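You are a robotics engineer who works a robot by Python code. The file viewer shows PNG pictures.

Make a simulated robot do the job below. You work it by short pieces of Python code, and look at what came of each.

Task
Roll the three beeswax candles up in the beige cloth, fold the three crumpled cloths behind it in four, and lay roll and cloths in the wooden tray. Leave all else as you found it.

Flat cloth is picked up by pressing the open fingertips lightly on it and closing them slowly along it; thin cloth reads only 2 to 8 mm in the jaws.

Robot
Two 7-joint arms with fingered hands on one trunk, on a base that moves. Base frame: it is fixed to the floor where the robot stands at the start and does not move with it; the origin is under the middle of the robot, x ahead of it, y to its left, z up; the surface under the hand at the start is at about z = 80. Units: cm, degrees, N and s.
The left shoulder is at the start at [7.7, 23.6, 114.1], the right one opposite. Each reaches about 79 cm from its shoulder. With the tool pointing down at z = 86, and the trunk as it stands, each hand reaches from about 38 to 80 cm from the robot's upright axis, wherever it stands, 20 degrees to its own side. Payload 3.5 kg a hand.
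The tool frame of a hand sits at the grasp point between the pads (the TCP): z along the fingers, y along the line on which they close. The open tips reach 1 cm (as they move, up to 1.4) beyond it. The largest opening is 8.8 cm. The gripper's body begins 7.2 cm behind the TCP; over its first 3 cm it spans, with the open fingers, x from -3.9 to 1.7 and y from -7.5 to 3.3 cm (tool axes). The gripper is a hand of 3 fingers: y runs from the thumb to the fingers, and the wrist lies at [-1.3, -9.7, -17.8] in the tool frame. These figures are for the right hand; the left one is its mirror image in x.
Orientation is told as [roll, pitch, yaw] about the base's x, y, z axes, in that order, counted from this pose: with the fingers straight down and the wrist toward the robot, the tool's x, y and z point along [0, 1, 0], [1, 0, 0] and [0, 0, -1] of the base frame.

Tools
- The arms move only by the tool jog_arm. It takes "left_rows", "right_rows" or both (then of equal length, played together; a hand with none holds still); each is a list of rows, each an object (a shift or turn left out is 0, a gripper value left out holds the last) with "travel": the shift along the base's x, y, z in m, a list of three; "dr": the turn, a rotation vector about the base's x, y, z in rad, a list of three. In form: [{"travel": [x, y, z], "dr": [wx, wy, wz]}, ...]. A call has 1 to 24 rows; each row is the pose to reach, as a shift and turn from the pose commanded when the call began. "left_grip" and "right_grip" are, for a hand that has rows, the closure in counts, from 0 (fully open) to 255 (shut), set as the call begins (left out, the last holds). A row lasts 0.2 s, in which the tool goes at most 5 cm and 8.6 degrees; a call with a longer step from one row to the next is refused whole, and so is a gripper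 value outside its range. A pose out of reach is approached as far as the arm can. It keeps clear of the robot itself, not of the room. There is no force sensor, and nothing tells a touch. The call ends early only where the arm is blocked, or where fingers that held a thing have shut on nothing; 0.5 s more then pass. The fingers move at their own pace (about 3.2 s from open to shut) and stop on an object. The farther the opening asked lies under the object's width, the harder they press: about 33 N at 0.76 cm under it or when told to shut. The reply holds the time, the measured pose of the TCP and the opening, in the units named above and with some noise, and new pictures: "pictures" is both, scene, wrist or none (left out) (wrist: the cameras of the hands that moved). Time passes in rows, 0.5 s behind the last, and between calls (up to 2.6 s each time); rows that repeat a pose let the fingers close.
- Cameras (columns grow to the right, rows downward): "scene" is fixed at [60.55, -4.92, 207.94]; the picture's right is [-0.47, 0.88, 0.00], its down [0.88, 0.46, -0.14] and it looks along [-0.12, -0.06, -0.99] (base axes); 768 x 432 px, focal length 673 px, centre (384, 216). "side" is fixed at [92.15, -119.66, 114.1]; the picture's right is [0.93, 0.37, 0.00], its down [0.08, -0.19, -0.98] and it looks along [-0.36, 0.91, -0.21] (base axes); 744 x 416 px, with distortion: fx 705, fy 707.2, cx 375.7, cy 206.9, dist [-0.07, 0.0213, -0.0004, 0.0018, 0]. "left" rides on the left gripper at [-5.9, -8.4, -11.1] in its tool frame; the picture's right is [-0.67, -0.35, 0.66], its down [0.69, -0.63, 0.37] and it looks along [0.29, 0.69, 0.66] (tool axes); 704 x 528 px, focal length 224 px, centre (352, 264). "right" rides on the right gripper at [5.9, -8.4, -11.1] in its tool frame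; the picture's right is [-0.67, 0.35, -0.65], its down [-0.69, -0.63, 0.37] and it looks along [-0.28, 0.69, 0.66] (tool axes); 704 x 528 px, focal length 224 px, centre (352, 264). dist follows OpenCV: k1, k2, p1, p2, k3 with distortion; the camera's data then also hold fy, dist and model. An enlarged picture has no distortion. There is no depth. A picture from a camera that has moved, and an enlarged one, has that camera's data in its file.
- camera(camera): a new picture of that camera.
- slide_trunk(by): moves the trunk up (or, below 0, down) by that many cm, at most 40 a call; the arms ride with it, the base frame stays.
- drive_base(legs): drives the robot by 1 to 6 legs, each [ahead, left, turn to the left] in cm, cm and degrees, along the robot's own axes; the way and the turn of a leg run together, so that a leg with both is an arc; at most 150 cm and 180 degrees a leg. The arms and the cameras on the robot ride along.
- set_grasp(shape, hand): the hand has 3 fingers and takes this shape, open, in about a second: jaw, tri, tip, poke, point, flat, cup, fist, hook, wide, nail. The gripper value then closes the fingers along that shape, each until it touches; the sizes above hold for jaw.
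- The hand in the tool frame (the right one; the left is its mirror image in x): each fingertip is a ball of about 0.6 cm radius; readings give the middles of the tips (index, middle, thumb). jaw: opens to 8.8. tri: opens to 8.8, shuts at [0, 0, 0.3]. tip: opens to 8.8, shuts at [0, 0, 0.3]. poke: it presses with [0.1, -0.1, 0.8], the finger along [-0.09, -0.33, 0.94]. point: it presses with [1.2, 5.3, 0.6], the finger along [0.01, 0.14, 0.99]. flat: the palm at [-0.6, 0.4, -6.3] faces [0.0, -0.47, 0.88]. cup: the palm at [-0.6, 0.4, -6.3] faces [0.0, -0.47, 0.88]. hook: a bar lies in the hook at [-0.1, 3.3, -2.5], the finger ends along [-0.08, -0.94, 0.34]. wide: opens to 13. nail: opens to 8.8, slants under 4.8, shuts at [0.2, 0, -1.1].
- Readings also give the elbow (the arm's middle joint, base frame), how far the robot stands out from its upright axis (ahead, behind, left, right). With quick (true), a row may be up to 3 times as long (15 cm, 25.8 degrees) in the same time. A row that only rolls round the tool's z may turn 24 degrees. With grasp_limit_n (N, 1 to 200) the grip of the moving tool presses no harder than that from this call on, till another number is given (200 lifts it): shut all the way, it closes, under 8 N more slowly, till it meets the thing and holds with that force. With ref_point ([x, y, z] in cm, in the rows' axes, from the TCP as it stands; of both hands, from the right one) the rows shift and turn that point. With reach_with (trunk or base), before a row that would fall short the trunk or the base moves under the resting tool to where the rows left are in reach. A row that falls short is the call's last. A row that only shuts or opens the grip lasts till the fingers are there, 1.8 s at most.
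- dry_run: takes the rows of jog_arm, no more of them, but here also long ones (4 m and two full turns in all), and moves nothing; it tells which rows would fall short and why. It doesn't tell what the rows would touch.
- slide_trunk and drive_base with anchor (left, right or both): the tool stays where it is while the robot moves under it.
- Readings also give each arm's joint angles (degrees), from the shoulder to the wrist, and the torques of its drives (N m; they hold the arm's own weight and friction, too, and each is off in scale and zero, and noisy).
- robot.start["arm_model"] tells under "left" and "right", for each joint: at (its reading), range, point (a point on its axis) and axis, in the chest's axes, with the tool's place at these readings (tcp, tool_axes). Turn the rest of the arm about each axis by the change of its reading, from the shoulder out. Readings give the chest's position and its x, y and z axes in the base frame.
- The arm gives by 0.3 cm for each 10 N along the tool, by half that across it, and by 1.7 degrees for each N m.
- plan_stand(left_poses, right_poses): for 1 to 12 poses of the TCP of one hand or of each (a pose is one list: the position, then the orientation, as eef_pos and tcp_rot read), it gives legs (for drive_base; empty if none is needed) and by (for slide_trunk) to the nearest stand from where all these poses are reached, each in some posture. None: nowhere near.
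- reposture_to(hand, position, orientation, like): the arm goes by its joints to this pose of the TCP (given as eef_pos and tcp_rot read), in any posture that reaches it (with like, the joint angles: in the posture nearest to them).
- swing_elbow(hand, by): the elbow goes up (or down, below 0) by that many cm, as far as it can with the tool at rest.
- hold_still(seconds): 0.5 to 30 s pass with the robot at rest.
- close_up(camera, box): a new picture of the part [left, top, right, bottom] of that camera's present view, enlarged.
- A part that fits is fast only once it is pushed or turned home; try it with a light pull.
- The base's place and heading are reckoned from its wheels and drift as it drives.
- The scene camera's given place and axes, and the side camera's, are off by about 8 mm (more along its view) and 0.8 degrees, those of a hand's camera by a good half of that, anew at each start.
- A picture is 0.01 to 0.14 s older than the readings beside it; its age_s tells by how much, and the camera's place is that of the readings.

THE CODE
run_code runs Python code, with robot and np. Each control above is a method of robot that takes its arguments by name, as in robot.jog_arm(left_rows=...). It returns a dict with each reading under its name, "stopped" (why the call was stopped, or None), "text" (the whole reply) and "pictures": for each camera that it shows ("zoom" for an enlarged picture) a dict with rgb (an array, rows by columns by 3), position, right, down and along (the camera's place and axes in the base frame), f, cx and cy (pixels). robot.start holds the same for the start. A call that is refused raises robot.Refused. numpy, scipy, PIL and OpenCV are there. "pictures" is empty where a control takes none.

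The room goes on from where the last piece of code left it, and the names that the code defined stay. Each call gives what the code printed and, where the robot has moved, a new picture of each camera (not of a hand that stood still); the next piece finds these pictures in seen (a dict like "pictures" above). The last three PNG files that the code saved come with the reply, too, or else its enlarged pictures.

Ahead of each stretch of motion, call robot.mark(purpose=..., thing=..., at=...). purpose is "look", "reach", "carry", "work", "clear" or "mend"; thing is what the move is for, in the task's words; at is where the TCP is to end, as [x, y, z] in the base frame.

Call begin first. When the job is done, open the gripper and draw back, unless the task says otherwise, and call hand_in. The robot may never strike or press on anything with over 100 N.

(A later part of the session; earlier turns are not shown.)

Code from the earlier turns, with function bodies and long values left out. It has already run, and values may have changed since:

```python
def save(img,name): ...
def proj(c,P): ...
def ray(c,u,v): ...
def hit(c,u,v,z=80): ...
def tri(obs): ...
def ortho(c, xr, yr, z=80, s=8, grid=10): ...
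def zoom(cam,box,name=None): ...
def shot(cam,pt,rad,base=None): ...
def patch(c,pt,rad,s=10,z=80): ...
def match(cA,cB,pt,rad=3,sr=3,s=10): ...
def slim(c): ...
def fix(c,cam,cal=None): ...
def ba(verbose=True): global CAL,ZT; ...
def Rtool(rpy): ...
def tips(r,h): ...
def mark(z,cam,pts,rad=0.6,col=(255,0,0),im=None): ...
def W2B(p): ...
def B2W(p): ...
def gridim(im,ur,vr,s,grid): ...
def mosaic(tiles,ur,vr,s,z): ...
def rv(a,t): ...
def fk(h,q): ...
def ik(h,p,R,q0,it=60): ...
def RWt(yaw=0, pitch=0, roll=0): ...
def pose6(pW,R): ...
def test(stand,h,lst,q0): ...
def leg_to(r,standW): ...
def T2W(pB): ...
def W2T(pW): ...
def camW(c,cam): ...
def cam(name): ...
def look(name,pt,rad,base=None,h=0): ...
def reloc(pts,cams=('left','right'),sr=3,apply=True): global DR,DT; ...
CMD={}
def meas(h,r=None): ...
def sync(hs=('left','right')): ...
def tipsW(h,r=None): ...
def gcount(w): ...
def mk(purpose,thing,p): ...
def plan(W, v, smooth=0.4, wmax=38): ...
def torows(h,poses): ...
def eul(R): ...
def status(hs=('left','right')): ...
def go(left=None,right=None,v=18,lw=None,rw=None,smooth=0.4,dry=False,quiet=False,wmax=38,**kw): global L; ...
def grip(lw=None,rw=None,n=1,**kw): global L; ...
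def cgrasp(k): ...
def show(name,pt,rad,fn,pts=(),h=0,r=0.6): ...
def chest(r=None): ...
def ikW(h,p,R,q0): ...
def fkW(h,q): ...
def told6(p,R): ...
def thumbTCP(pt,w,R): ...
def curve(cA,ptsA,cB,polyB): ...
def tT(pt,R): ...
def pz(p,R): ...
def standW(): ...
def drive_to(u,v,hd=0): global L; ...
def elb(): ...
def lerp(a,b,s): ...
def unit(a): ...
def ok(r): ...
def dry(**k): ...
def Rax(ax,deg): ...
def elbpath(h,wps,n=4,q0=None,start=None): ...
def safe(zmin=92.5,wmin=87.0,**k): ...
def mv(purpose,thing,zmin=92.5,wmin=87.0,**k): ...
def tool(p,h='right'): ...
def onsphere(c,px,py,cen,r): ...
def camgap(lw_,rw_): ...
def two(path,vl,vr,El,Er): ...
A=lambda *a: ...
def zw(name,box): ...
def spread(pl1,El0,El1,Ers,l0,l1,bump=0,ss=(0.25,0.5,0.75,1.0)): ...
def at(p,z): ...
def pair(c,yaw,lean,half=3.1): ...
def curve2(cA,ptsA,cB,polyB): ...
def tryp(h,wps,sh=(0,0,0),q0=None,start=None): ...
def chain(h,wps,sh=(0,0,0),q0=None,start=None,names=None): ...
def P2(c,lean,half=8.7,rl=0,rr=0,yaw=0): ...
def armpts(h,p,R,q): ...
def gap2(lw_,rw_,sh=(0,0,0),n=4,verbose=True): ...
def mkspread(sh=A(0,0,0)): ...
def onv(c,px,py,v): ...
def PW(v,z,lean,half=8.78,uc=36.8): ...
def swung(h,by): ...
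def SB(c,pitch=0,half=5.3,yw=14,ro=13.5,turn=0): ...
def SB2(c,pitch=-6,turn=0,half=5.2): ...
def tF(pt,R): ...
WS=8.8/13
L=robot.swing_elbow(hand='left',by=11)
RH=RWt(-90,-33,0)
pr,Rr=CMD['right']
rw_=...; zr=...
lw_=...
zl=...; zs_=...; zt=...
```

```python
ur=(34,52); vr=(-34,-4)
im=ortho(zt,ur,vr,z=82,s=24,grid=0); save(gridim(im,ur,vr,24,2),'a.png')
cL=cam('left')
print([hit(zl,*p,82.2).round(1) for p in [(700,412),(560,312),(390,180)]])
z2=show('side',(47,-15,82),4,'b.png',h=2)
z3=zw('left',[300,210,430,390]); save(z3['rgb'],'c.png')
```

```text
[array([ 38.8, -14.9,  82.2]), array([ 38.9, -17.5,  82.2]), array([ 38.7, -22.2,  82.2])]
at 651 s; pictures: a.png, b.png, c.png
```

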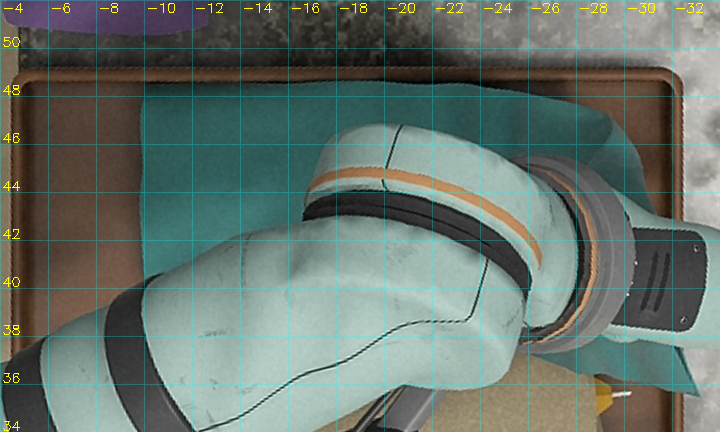

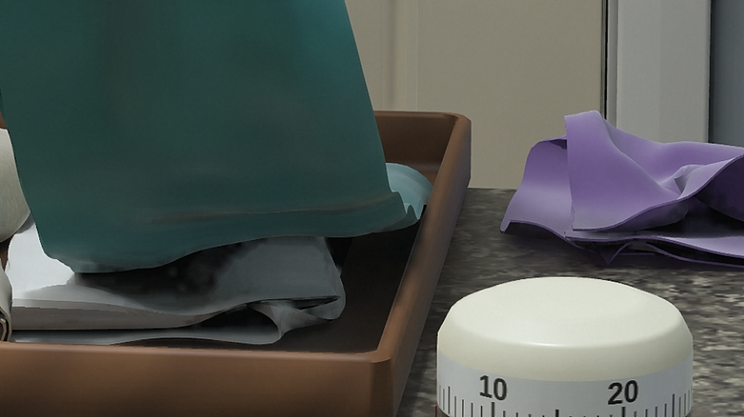

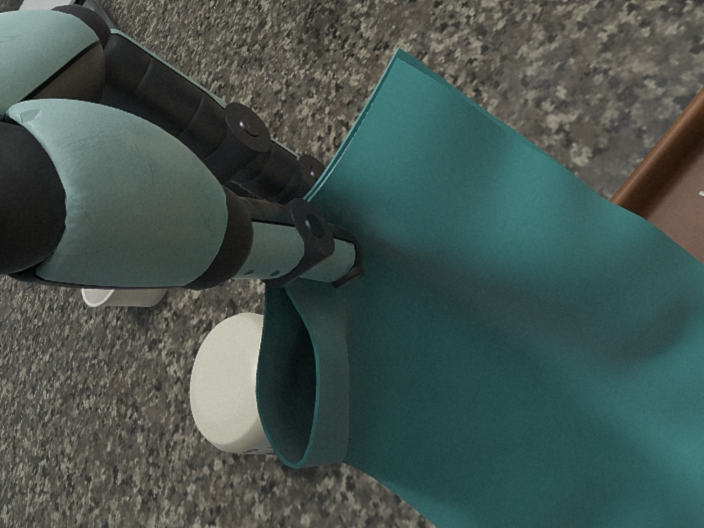

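```python
pT,RT_=meas('left')
z4=show('side',pT,5,'a.png',h=4); z5=show('right',pT,6,'b.png',h=4)
for nm,px in (('near',(400,48)),('far',(295,467)),('farouter',(257,370)),('farinner',(316,370))):
    d=ray(z3,*px); print(nm)
    for s in (8,9,10,11,12,13,14,15):
        p=z3['position']+d*s; print('  ',s,p.round(1),tool(p,'left'),proj(z5,p).round(),proj(z4,p).round())
```

```text
near
   8 [ 38.2 -26.  100.8] [-5.19 -3.41 -5.67] [313.  15.] [233. -29.]
   9 [ 38.2 -26.7 100.2] [-5.1  -2.67 -4.99] [307.  42.] [228.  -1.]
   10 [ 38.2 -27.5  99.5] [-5.02 -1.94 -4.32] [300.  70.] [222.  27.]
   11 [ 38.2 -28.2  98.8] [-4.94 -1.2  -3.65] [293.  97.] [216.  56.]
   12 [ 38.1 -29.   98.2] [-4.85 -0.47 -2.98] [287. 125.] [210.  85.]
   13 [ 38.1 -29.7  97.5] [-4.77  0.27 -2.3 ] [280. 152.] [205. 114.]
   14 [ 38.1 -30.5  96.8] [-4.69  1.   -1.63] [273. 180.] [199. 143.]
   15 [ 38.  -31.2  96.2] [-4.6   1.74 -0.96] [267. 208.] [193. 173.]
far
   8 [ 42.6 -23.8 100.4] [-1.3  -6.35 -5.17] [384.  95.] [404. -23.]
   9 [ 43.1 -24.3  99.7] [-0.73 -5.98 -4.43] [386. 127.] [421.   5.]
   10 [ 43.6 -24.7  99. ] [-0.16 -5.62 -3.7 ] [388. 158.] [437.  34.]
   11 [ 44.2 -25.2  98.3] [ 0.41 -5.25 -2.96] [389. 187.] [454.  62.]
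   12 [ 44.7 -25.7  97.6] [ 0.98 -4.88 -2.23] [391. 216.] [471.  91.]
   13 [ 45.2 -26.2  96.9] [ 1.55 -4.52 -1.49] [393. 244.] [488. 120.]
   14 [ 45.7 -26.6  96.2] [ 2.12 -4.15 -0.76] [395. 271.] [505. 149.]
   15 [ 46.2 -27.1  95.5] [ 2.69 -3.78 -0.02] [396. 297.] [522. 178.]
farouter
   8 [ 42.2 -24.7 100.8] [-1.55 -5.35 -5.58] [389.  89.] [383. -34.]
   9 [ 42.6 -25.3 100.2] [-1.02 -4.86 -4.89] [391. 121.] [397.  -7.]
   10 [ 43.1 -25.9  99.5] [-0.48 -4.36 -4.21] [394. 152.] [411.  21.]
   11 [ 43.5 -26.5  98.9] [ 0.06 -3.87 -3.52] [396. 182.] [425.  48.]
   12 [ 44.  -27.1  98.2] [ 0.6  -3.38 -2.84] [398. 212.] [439.  76.]
   13 [ 44.5 -27.7  97.5] [ 1.14 -2.89 -2.15] [401. 241.] [454. 104.]
   14 [ 44.9 -28.3  96.9] [ 1.67 -2.39 -1.47] [403. 269.] [468. 132.]
   15 [ 45.4 -28.8  96.2] [ 2.21 -1.9  -0.79] [405. 296.] [483. 161.]
farinner
   8 [ 41.8 -24.4 100.4] [-1.99 -5.58 -5.11] [371.  88.] [371. -18.]
   9 [ 42.2 -25.   99.6] [-1.51 -5.11 -4.37] [372. 120.] [384.  11.]
   10 [ 42.6 -25.5  98.9] [-1.03 -4.65 -3.62] [373. 151.] [396.  41.]
   11 [ 43.  -26.1  98.2] [-0.55 -4.18 -2.88] [373. 182.] [408.  70.]
   12 [ 43.4 -26.6  97.5] [-0.06 -3.72 -2.14] [374. 211.] [421. 100.]
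   13 [ 43.9 -27.2  96.7] [ 0.42 -3.26 -1.39] [374. 240.] [434. 130.]
   14 [ 44.3 -27.7  96. ] [ 0.9  -2.79 -0.65] [375. 268.] [446. 160.]
   15 [ 44.7 -28.3  95.3] [ 1.39 -2.33  0.09] [375. 295.] [459. 191.]
at 651 s; pictures: a.png, b.png
```

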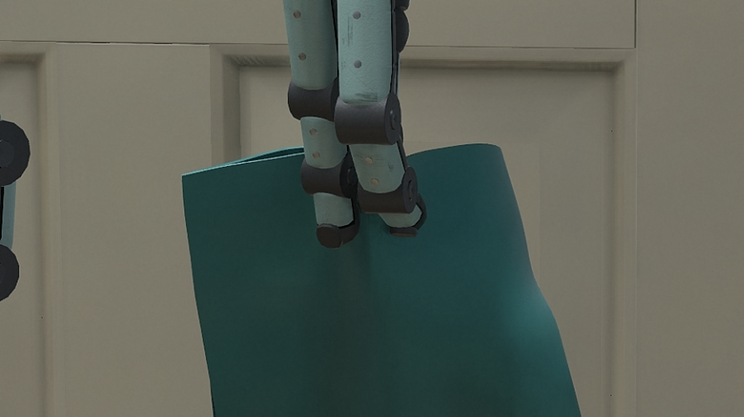

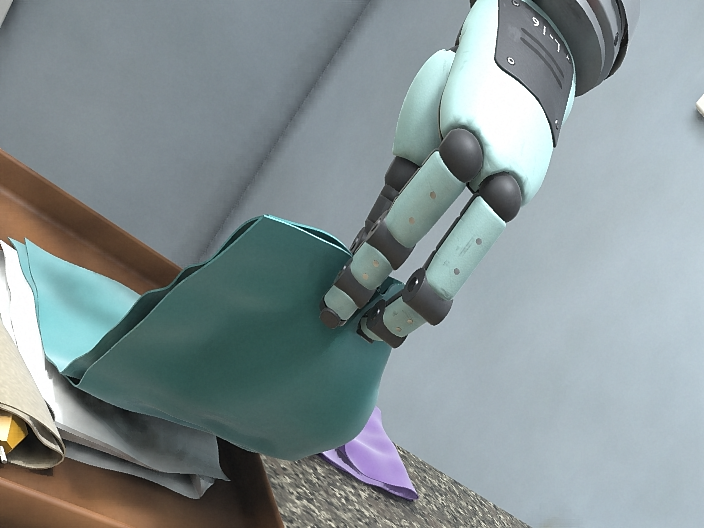

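```python
def RF(lean,tw): return Rax([1,0,0],lean)@RWt(-90-tw,0,0)
lw_=[(A(43.2,-26.5,94.9),RF(-8,20)),(A(43.4,-22,93.7),RF(-15,28)),(A(43.5,-17,90.5),RF(-22,33)),(A(43.5,-13.8,86.6),RF(-27,35)),(A(43.5,-12.6,84.2),RF(-30,35))]
chain('left',lw_)
if mv('work','teal cloth: second fold, afresh',left=lw_,v=[9,9,9,7,4]):
    zs_=show('side',(42,-18,84),8,'a.png',h=4); zt=show('scene',(42,-17,82),10,'b.png'); zl=show('left',(43,-12,83),6,'c.png',h=2)
```

```text
l 0 [ 43. -26.  95.] err 0.0 q [90, 29, -47, 68, 137, -96, -28] elb [ 28.   4. 104.] wr [ 48. -15. 111.]
l 1 [ 43. -22.  94.] err 0.0 q [83, 33, -42, 69, 144, -102, -40] elb [ 27.   8. 101.] wr [ 49. -10. 109.]
l 2 [ 44. -17.  90.] err 0.0 q [75, 37, -37, 69, 150, -107, -51] elb [25. 11. 98.] wr [ 50.  -3. 104.]
l 3 [ 44. -14.  87.] err 0.0 q [69, 38, -34, 66, 153, -110, -61] elb [24. 12. 96.] wr [50.  1. 99.]
l 4 [ 44. -13.  84.] err 0.0 q [66, 37, -33, 63, 154, -111, -66] elb [23. 12. 94.] wr [50.  3. 96.]
left lowest elbow [23. 12. 94.] wrist [50.  3. 96.] ikerr 0.0 q [66, 37, -33, 63, 154, -111, -66]
dry OK
t 654.7 17 rows
left at [ 43.46 -12.51  84.23] rpy [  18.2  -24.  -128.8] err [-0.04  0.09  0.03] 0.2 w 0.0 q [65, 38, -34, 64, 154, -110, -66]
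elbows [23. 13. 94.] [ -1. -77. 109.]
at 655 s; pictures: scene, left, side, a.png, b.png, c.png
```

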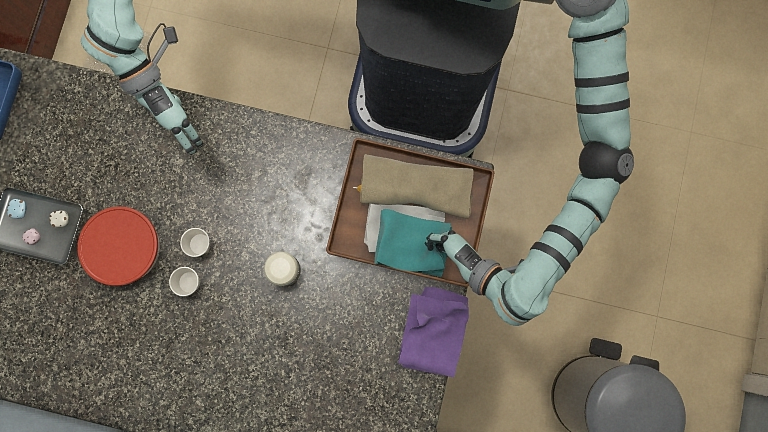

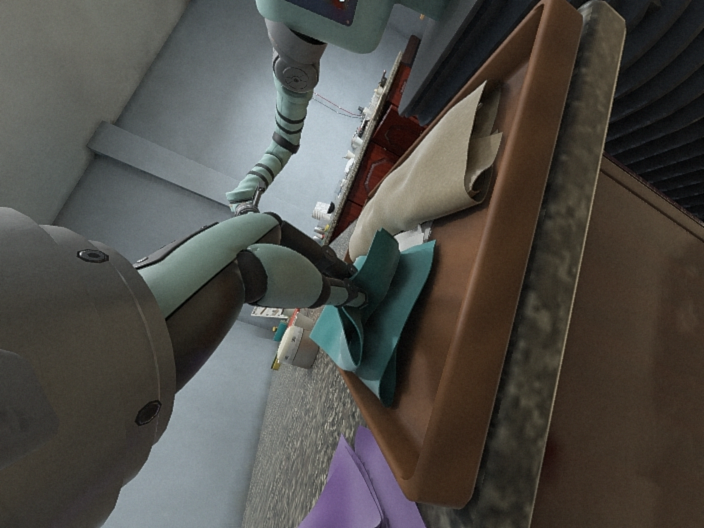

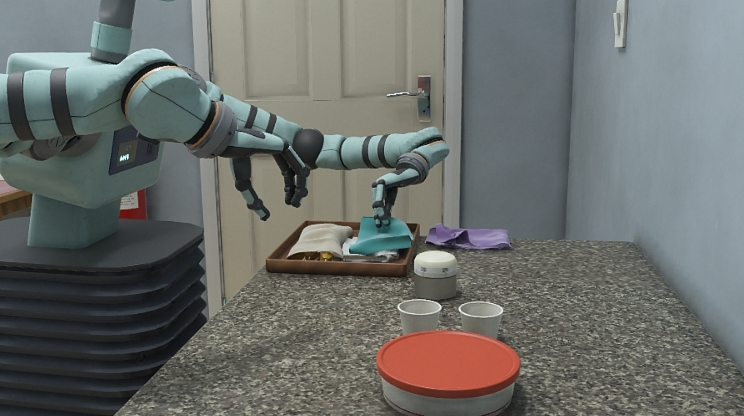

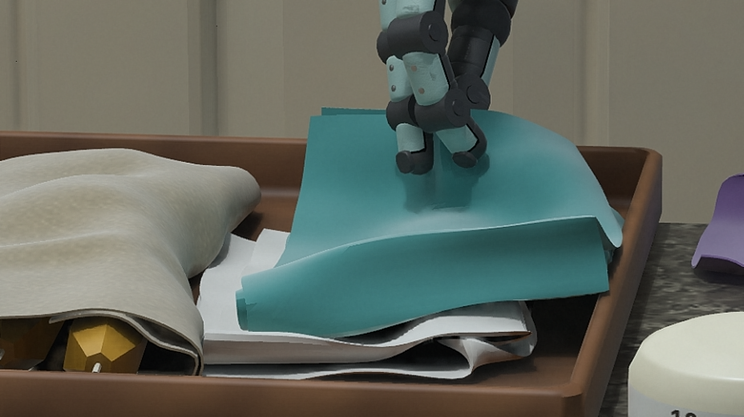

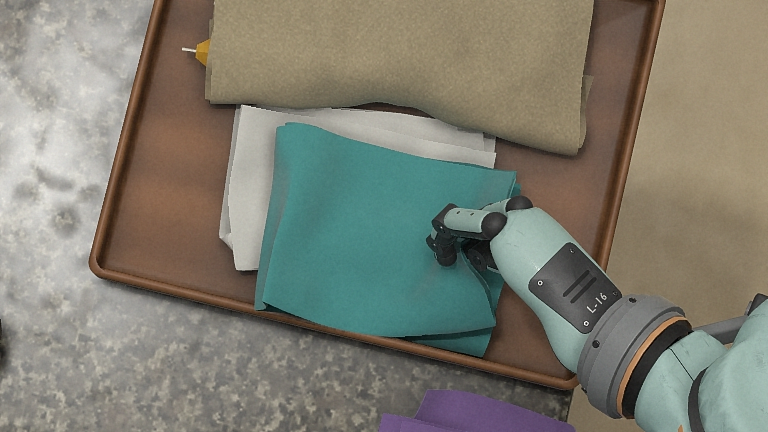

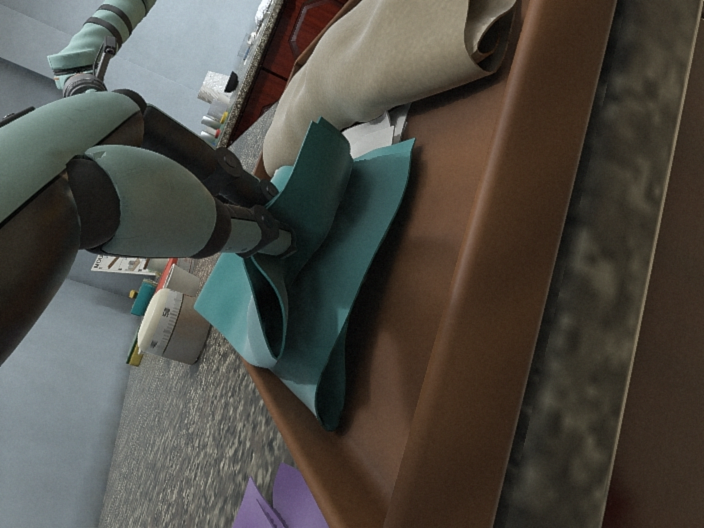

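```python
R_=RF(-30,33)
lw_=[(A(43.5,-13.0,84.1),R_),(A(43.5,-13.0,84.1),R_),(A(43.7,-8.6,84.5),R_),(A(45,-3,90),RF(-25,10))]
if mv('clear','teal cloth',left=lw_,v=[('t',0.3),('t',0.5),5,10],lw=2.0):
    zs_=show('side',(42,-18,83),9,'a.png',h=4); zt=show('scene',(42,-17,82),10,'b.png'); zl=show('left',(43,-15,83),8,'c.png',h=2)
```

```text
left lowest elbow [23. 12. 94.] wrist [50.  2. 96.] ikerr 0.0 q [64, 53, -31, 70, 156, -102, -48]
dry OK
t 658.1 15 rows
left at [44.92 -2.92 90.07] rpy [   4.9  -24.5 -100.9] err [-0.08  0.08  0.07] 0.4 w 2.12 q [62, 52, -27, 71, 154, -104, -45]
elbows [20. 19. 97.] [ -1. -77. 109.]
at 658 s; pictures: scene, left, side, a.png, b.png, c.png
```

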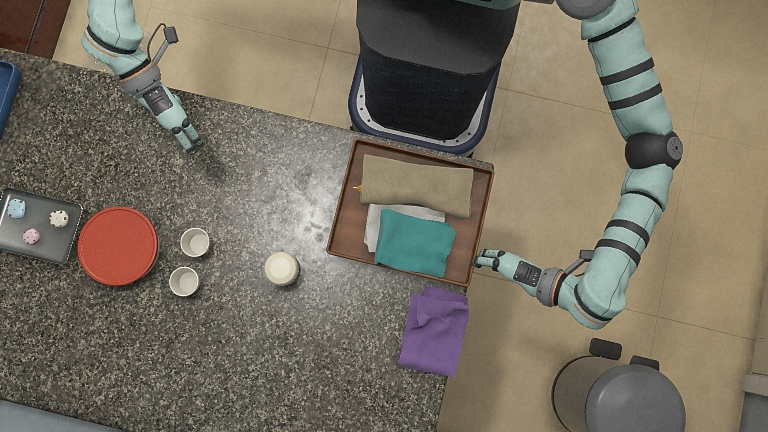

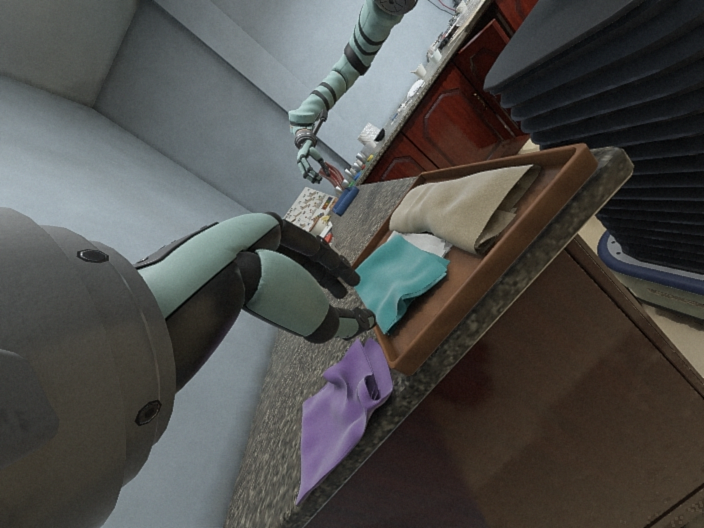

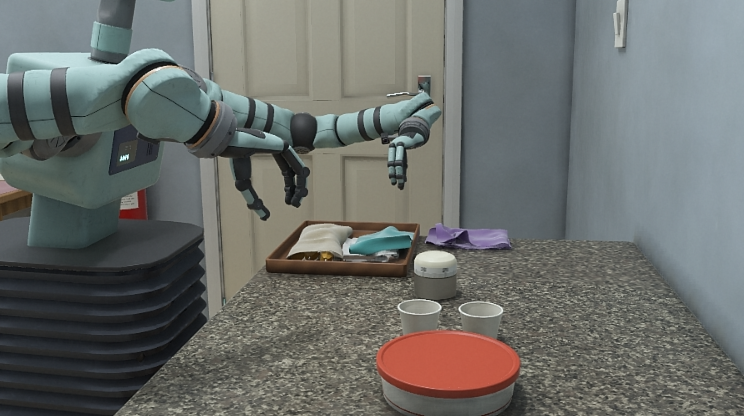

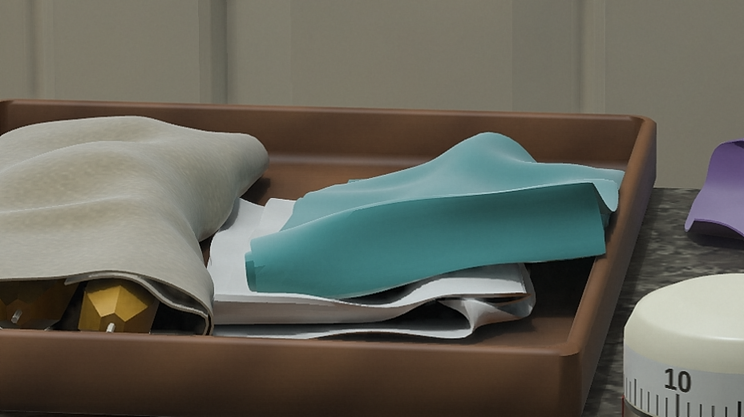

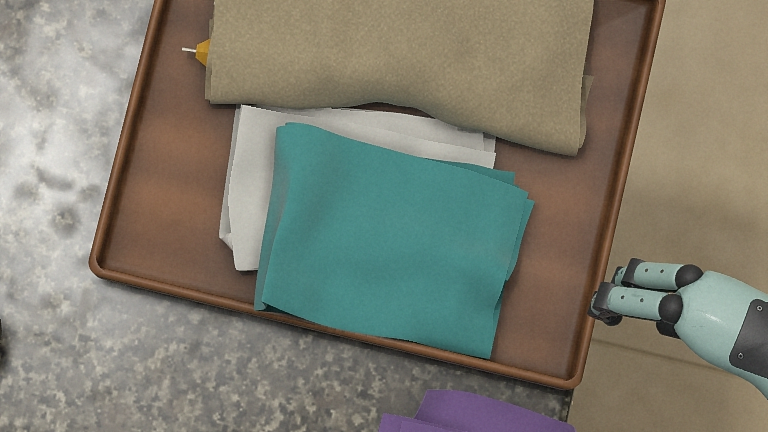

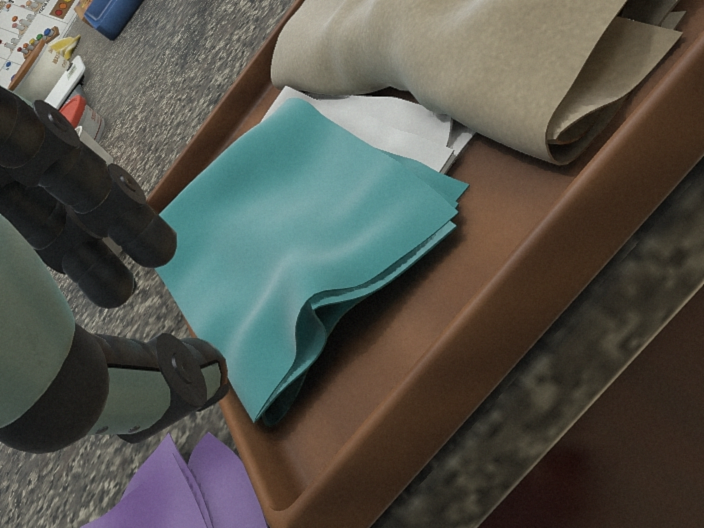

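```python
zt=show('scene',(58,-8,81),9,'a.png')
ur=(48,69); vr=(-17,1)
im=ortho(zt,ur,vr,z=80.6,s=30,grid=0); save(gridim(im,ur,vr,30,2),'a.png')
zl=show('left',(58,-6,81),7,'b.png',h=2)
print(L['text'][:1500])
```

```text
time_s: 658.1
left_eef_pos: [44.89, 7.07, 90.07]
left_tcp_rot: [4.9, -24.5, -88.0]
left_gripper_width: 2.12
left_shape: jaw
left_fingertips: [[-0.43, 1.65, 0.35], [0.98, 1.58, 0.23], [0.0, -1.67, 0.18]]
left_joint angles: [62.1, 52.3, -26.7, 71.3, 154.3, -104.1, -45.2]
left_joint torques: [13.52, 7.39, 5.85, 2.92, 0.27, 0.26, -0.05]
left_elbow: [15.5, 23.3, 97.39]
right_eef_pos: [48.59, -48.62, 97.0]
right_tcp_rot: [-0.1, -18.0, 57.8]
right_gripper_width: 2.6
right_shape: wide
right_fingertips: [[0.45, 1.9, 0.42], [-0.86, 1.9, 0.33], [0.02, -2.04, 0.18]]
right_joint angles: [-6.2, 93.4, 25.3, 111.0, 137.4, -52.5, -21.2]
right_joint torques: [4.26, 9.65, 6.38, -0.39, 0.21, 0.33, 0.08]
right_elbow: [16.1, -75.2, 108.9]
left joints allow a turn about the tool's z of: [20.0, -210.0]
trunk travel left (down, up): [-15.6, 29.9]
robot x, y, heading: [-6.25, -24.56, 13.0]
stands out: [66.0, 23.0, 50.0, 60.0]
chest position: [-1.73, -23.91, 107.35]
chest axes: [[0.9466, 0.2192, -0.2365], [-0.2255, 0.9743, 0.0006], [0.2306, 0.0528, 0.9716]]
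at 658 s; pictures: a.png, b.png
```

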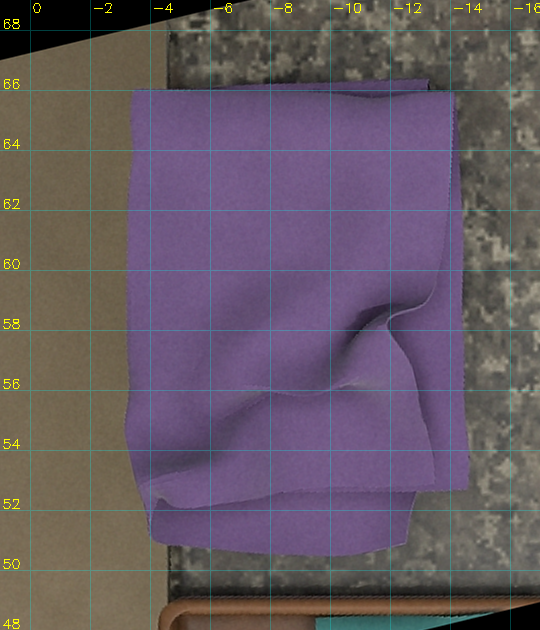

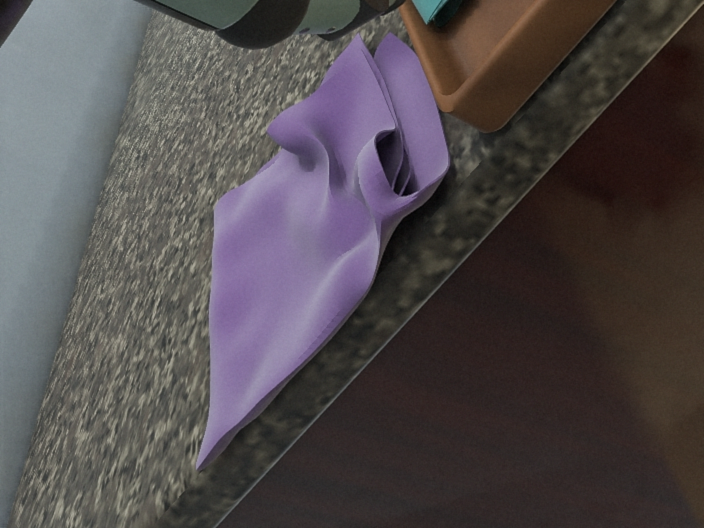

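```python
mk('reach','purple cloth',A(58.6,-4.85,79.2))
drive_to(-3.0,-21.5,0); sync(); elb()
reloc([(54,-20),(54,-30),(62,-22),(70,-24),(53,-48),(61,-48),(62,-32),(68,-40),(76,-40),(67,-53),(70,-18),(44,-71),(37,-71),(44,-56),(37,-56)]); sync(); status()
RP=RWt(-90,-60,12)
lw_=[(A(57.5,1,84),RWt(-92,-50,10)),(A(58.6,-1.2,80.8),RP),(A(58.6,-4.7,80.3),RP)]
chain('left',lw_); print(dry(left=lw_))
```

```text
[8.988467122552423, 0.8365649301042262, -0.11275698620161756]
None 659.8 (array([ -3.01074659, -21.8039129 ]), np.float64(0.11275698620161756))
elbows [29. 20. 97.] [  7. -76. 109.]
left (54, -20) 0.95 [-0.21 -0.2 ]
left (54, -30) 0.78 [-0.21 -0.17]
left (70, -18) 0.96 [-0.21 -0.15]
left (44, -71) 0.91 [-0.22 -0.11]
left (37, -71) 0.93 [-0.24 -0.18]
right (54, -20) 0.95 [0.1  0.28]
right (54, -30) 0.66 [0.12 0.26]
right (62, -22) 0.95 [0.09 0.25]
right (70, -24) 0.93 [0.05 0.24]
right (53, -48) 0.97 [0.13 0.28]
right (61, -48) 0.97 [0.11 0.28]
right (70, -18) 0.97 [0.04 0.22]
turn -0.001435943892396337 res [0.19855125 0.27857156] 0.18316713072576116
left at [53.89 -2.13 90.12] rpy [   4.8  -24.6 -101.1] err [0. 0. 0.] 0.0 w 2.12 q [62, 52, -27, 71, 154, -104, -45]
right at [ 44.9  -57.17  97.04] rpy [ -0.1 -18.   44.8] err [0. 0. 0.] 0.0 w 2.6 q [-6, 93, 26, 111, 137, -52, -21]
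l 0 [58.  1. 84.] err 0.0 q [54, 39, -11, 46, 162, -107, -64] elb [28. 17. 91.] wr [56. 21. 88.]
l 1 [59. -1. 81.] err 0.0 q [56, 30, -2, 31, 162, -113, -71] elb [29. 13. 90.] wr [56. 19. 81.]
l 2 [59. -5. 80.] err 0.0 q [54, 27, -3, 38, 158, -106, -73] elb [29. 11. 88.] wr [56. 15. 81.]
OK
at 660 s; pictures: scene, right, left, side, 1863_zoom.png, 1864_zoom.png, 1865_zoom.png
```

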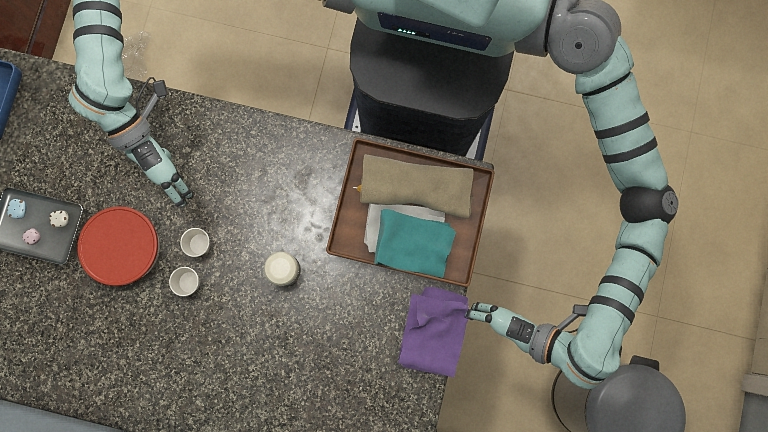

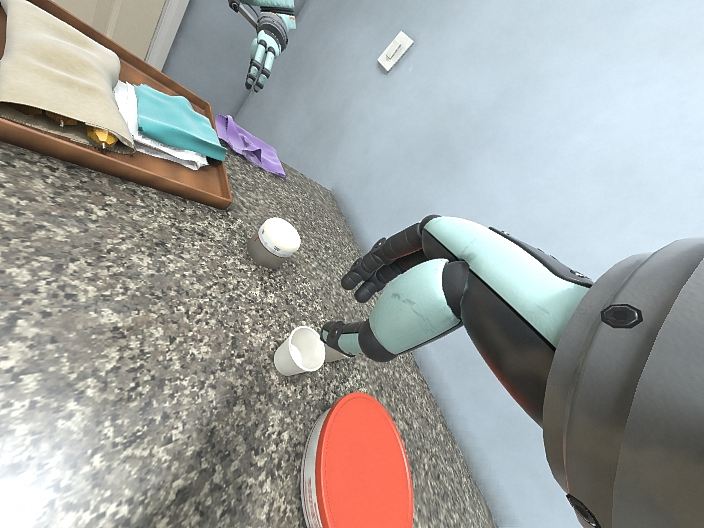

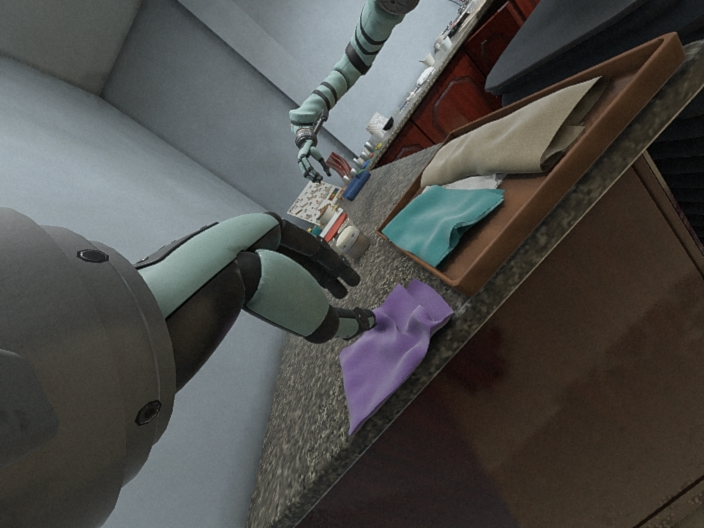

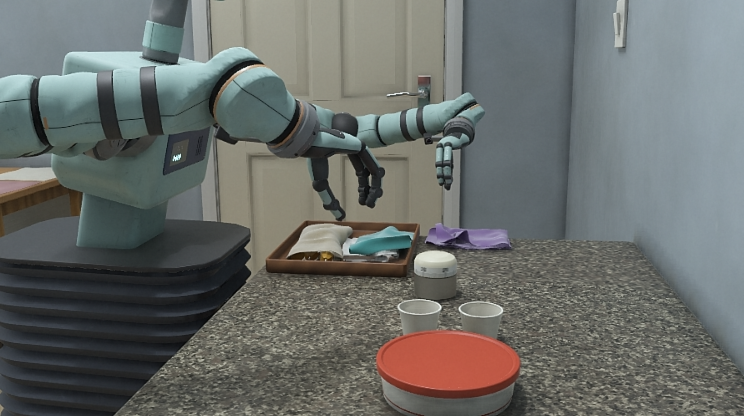

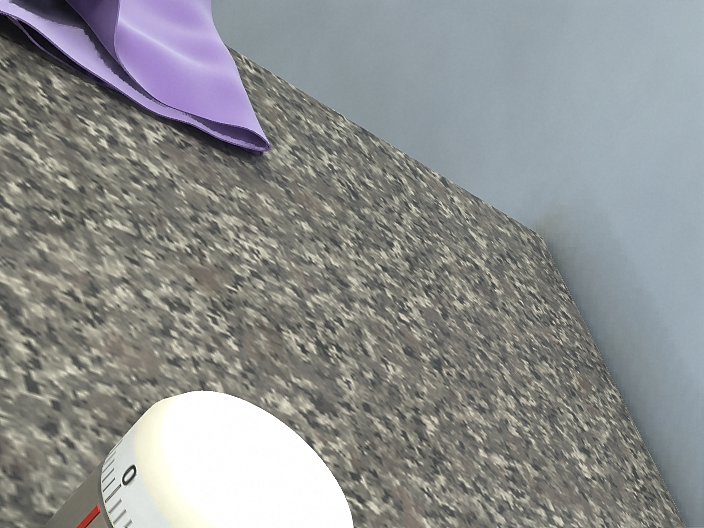

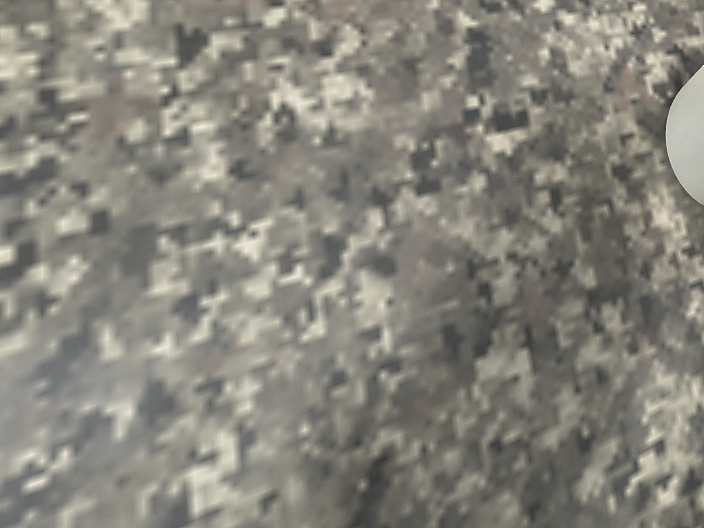

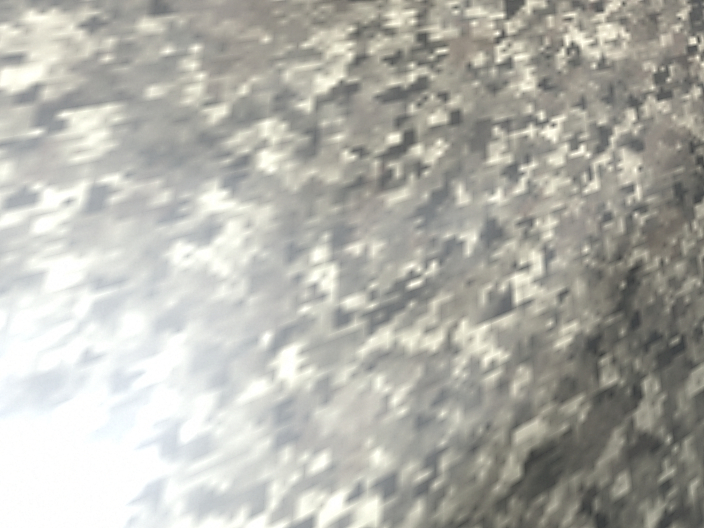

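```python
lw_=[(A(57.5,1,84.5),RWt(-92,-50,10)),(A(58.6,-1.0,81.0),RP),(A(58.6,-4.5,80.4),RP),(A(58.6,-4.55,79.35),RP)]
if mv('reach','purple cloth',left=lw_,v=[10,8,5,3],lw=3.6,zmin=84,wmin=76):
    print(tipsW('left').round(2))
    zl=show('left',(58,-5,80.5),5,'a.png',h=2); zs_=show('side',(58,-7,81),9,'b.png',h=3); zt=show('scene',(58,-7,81),9,'c.png')
```

```text
left lowest elbow [29. 12. 88.] wrist [56. 16. 80.] ikerr 0.0 q [55, 27, -2, 34, 158, -108, -74]
dry OK
t 662.8 14 rows
left at [58.64 -4.56 79.27] rpy [ 11.9 -59.7 -90.3] err [ 0.04 -0.01 -0.08] 0.5 w 3.5 q [55, 21, 16, 36, 144, -115, -67]
elbows [29.  9. 88.] [  7. -76. 109.]
[[58.19 -6.17 81.1 ]
 [59.68 -5.84 81.24]
 [58.65 -3.45 76.94]]
at 663 s; pictures: scene, left, side, a.png, b.png, c.png
```

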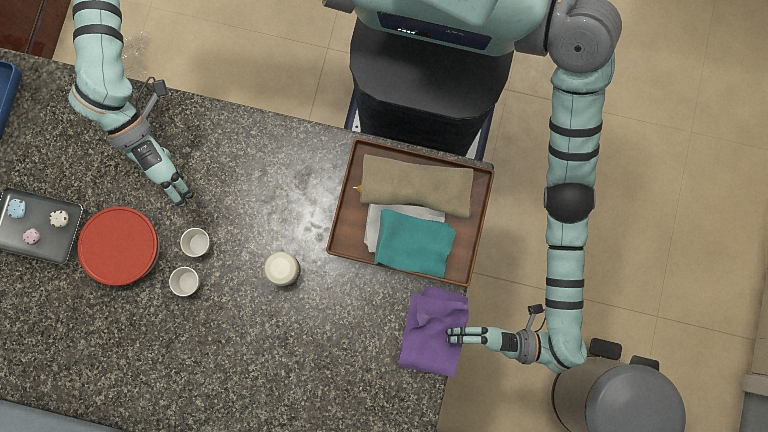

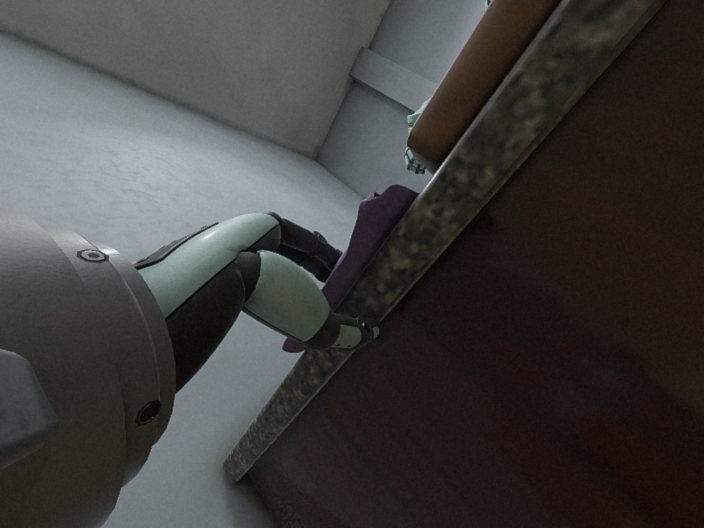

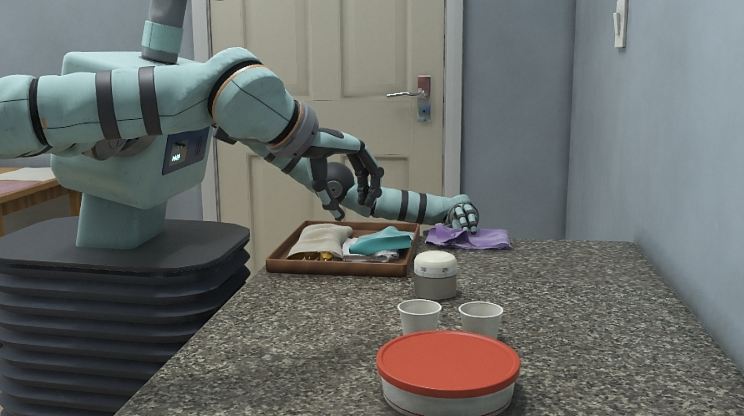

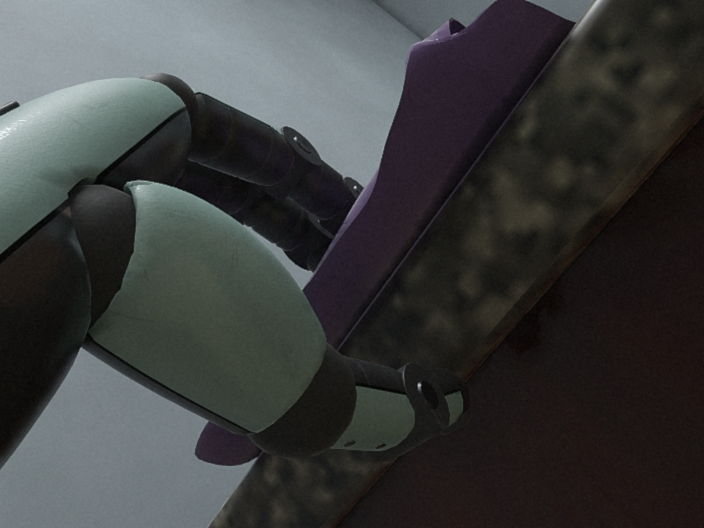

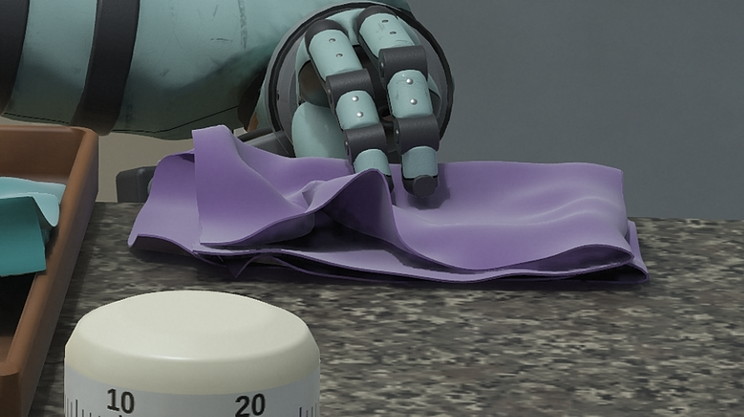

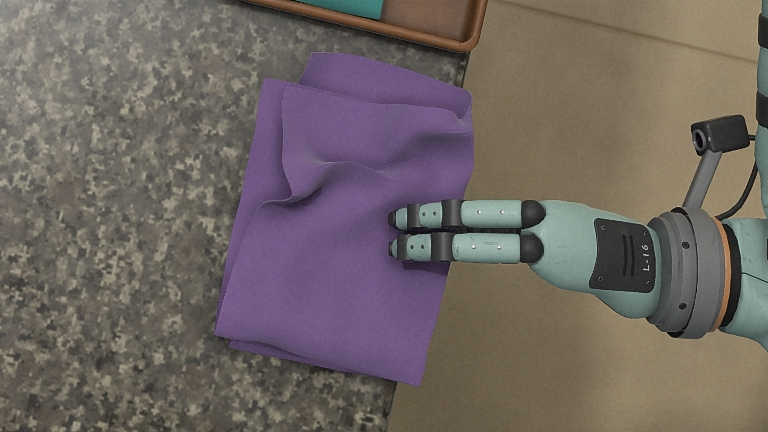

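```python
lw_=[(A(58.6,-4.55,79.0),RP),(A(58.6,-2.9,79.0),RP)]
if mv('work','purple cloth: draw it over the edge',left=lw_,v=[1.5,2.5],zmin=84,wmin=76):
    print(tipsW('left').round(2))
    zl=show('left',(58,-4,80.5),5,'a.png',h=2); zs_=show('side',(58,-7,81),9,'b.png',h=3); zt=show('scene',(58,-7,81),9,'c.png')
```

```text
left lowest elbow [29.  9. 88.] wrist [56. 16. 79.] ikerr 0.0 q [57, 23, 16, 28, 146, -119, -69]
dry OK
t 665.3 7 rows
left at [58.64 -2.98 78.98] rpy [ 11.8 -59.6 -90.2] err [ 0.04 -0.08 -0.02] 0.5 w 3.52 q [56, 23, 16, 30, 146, -119, -68]
elbows [30. 10. 89.] [  7. -76. 109.]
[[58.19 -4.6  80.81]
 [59.68 -4.26 80.94]
 [58.64 -1.86 76.66]]
at 665 s; pictures: scene, left, side, a.png, b.png, c.png
```

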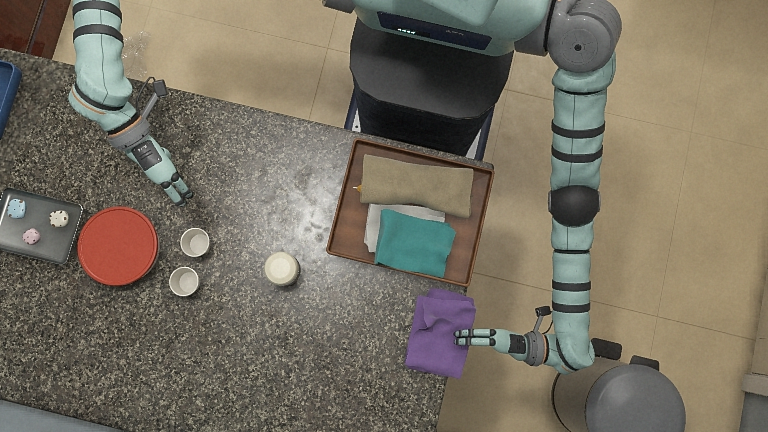

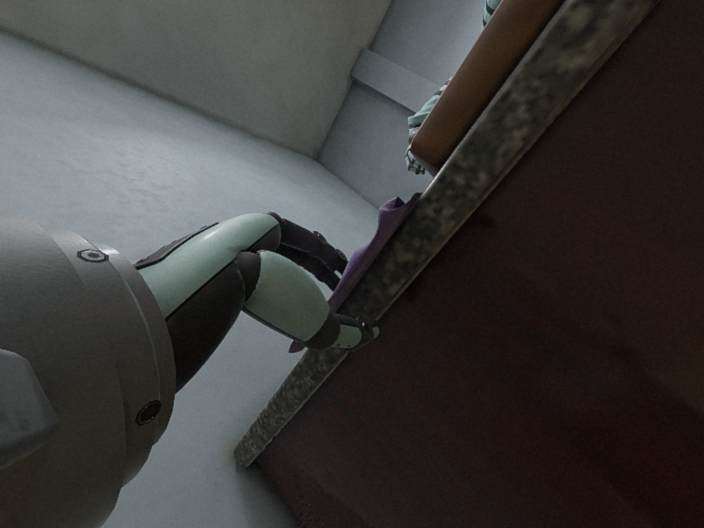

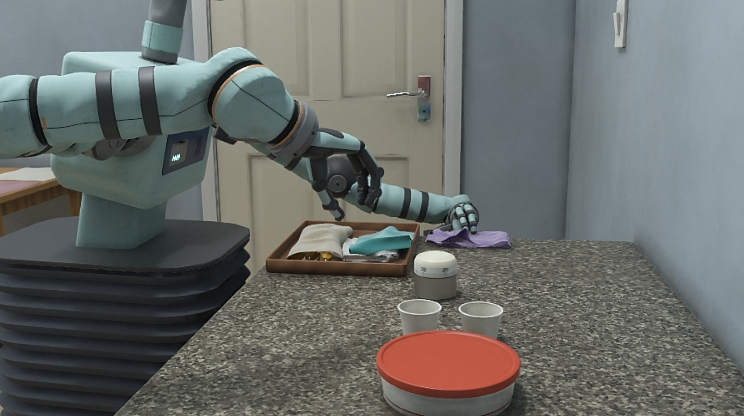

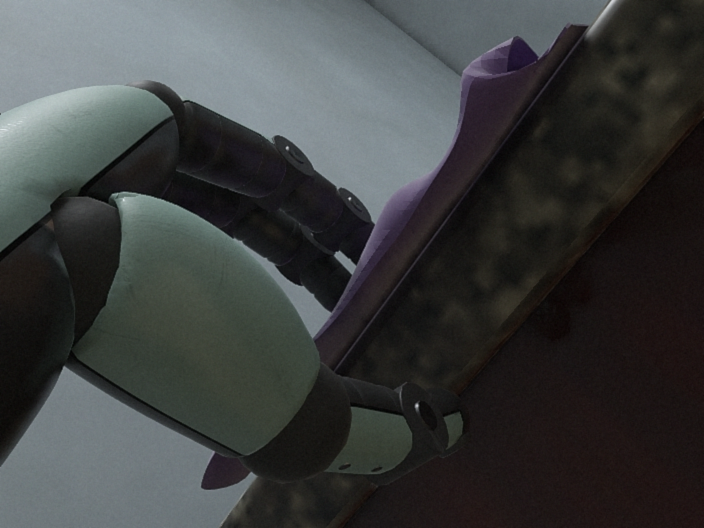

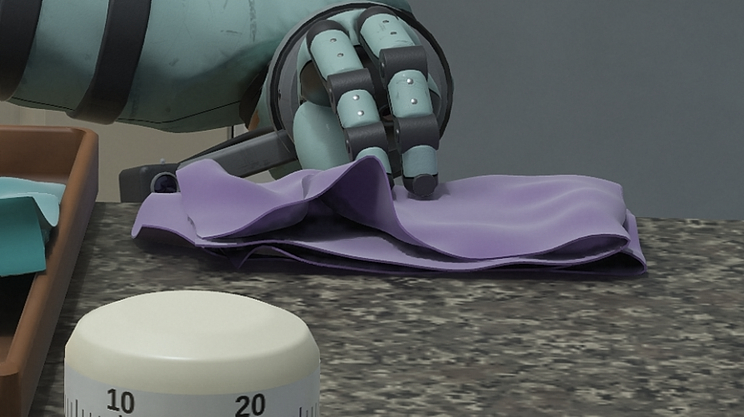

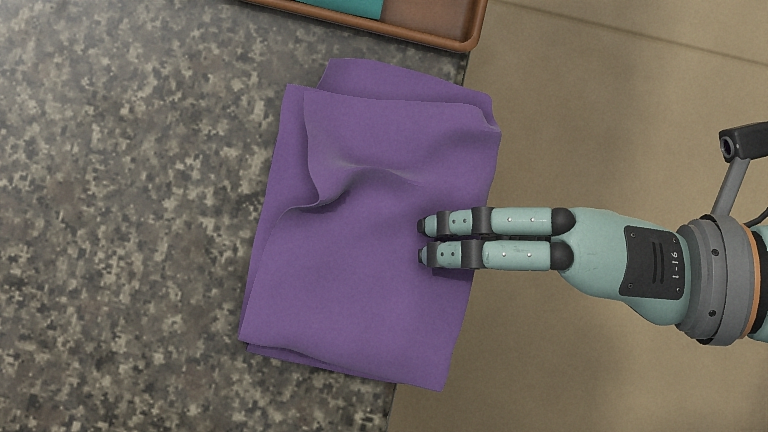

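```python
mk('reach','purple cloth',A(58.6,-3.7,80.85))
go(left=[(A(58.6,-3.7,80.85),RP),(A(58.6,-3.7,80.85),RP)],v=[('t',1.1),('t',0.5)],lw=0,grasp_limit_n=14,smooth=0.2)
print(L['left_fingertips']); print(tipsW('left').round(2))
zl=show('left',(58,-4,80.5),5,'a.png',h=2); zs_=show('side',(58,-7,81),9,'b.png',h=3); zt=show('scene',(58,-7,81),9,'c.png')
```

```text
t 667.5 9 rows
left at [58.58 -3.8  80.92] rpy [ 11.9 -59.8 -90.2] err [-0.02 -0.1   0.07] 0.3 w 0.0 q [54, 21, 20, 40, 142, -117, -62]
[[-0.78, 0.21, 0.36], [1.11, 0.2, 0.37], [-0.08, -0.98, 0.45]]
[[57.89 -4.34 80.84]
 [59.74 -4.02 81.03]
 [58.6  -3.7  79.84]]
at 668 s; pictures: scene, left, side, a.png, b.png, c.png
```

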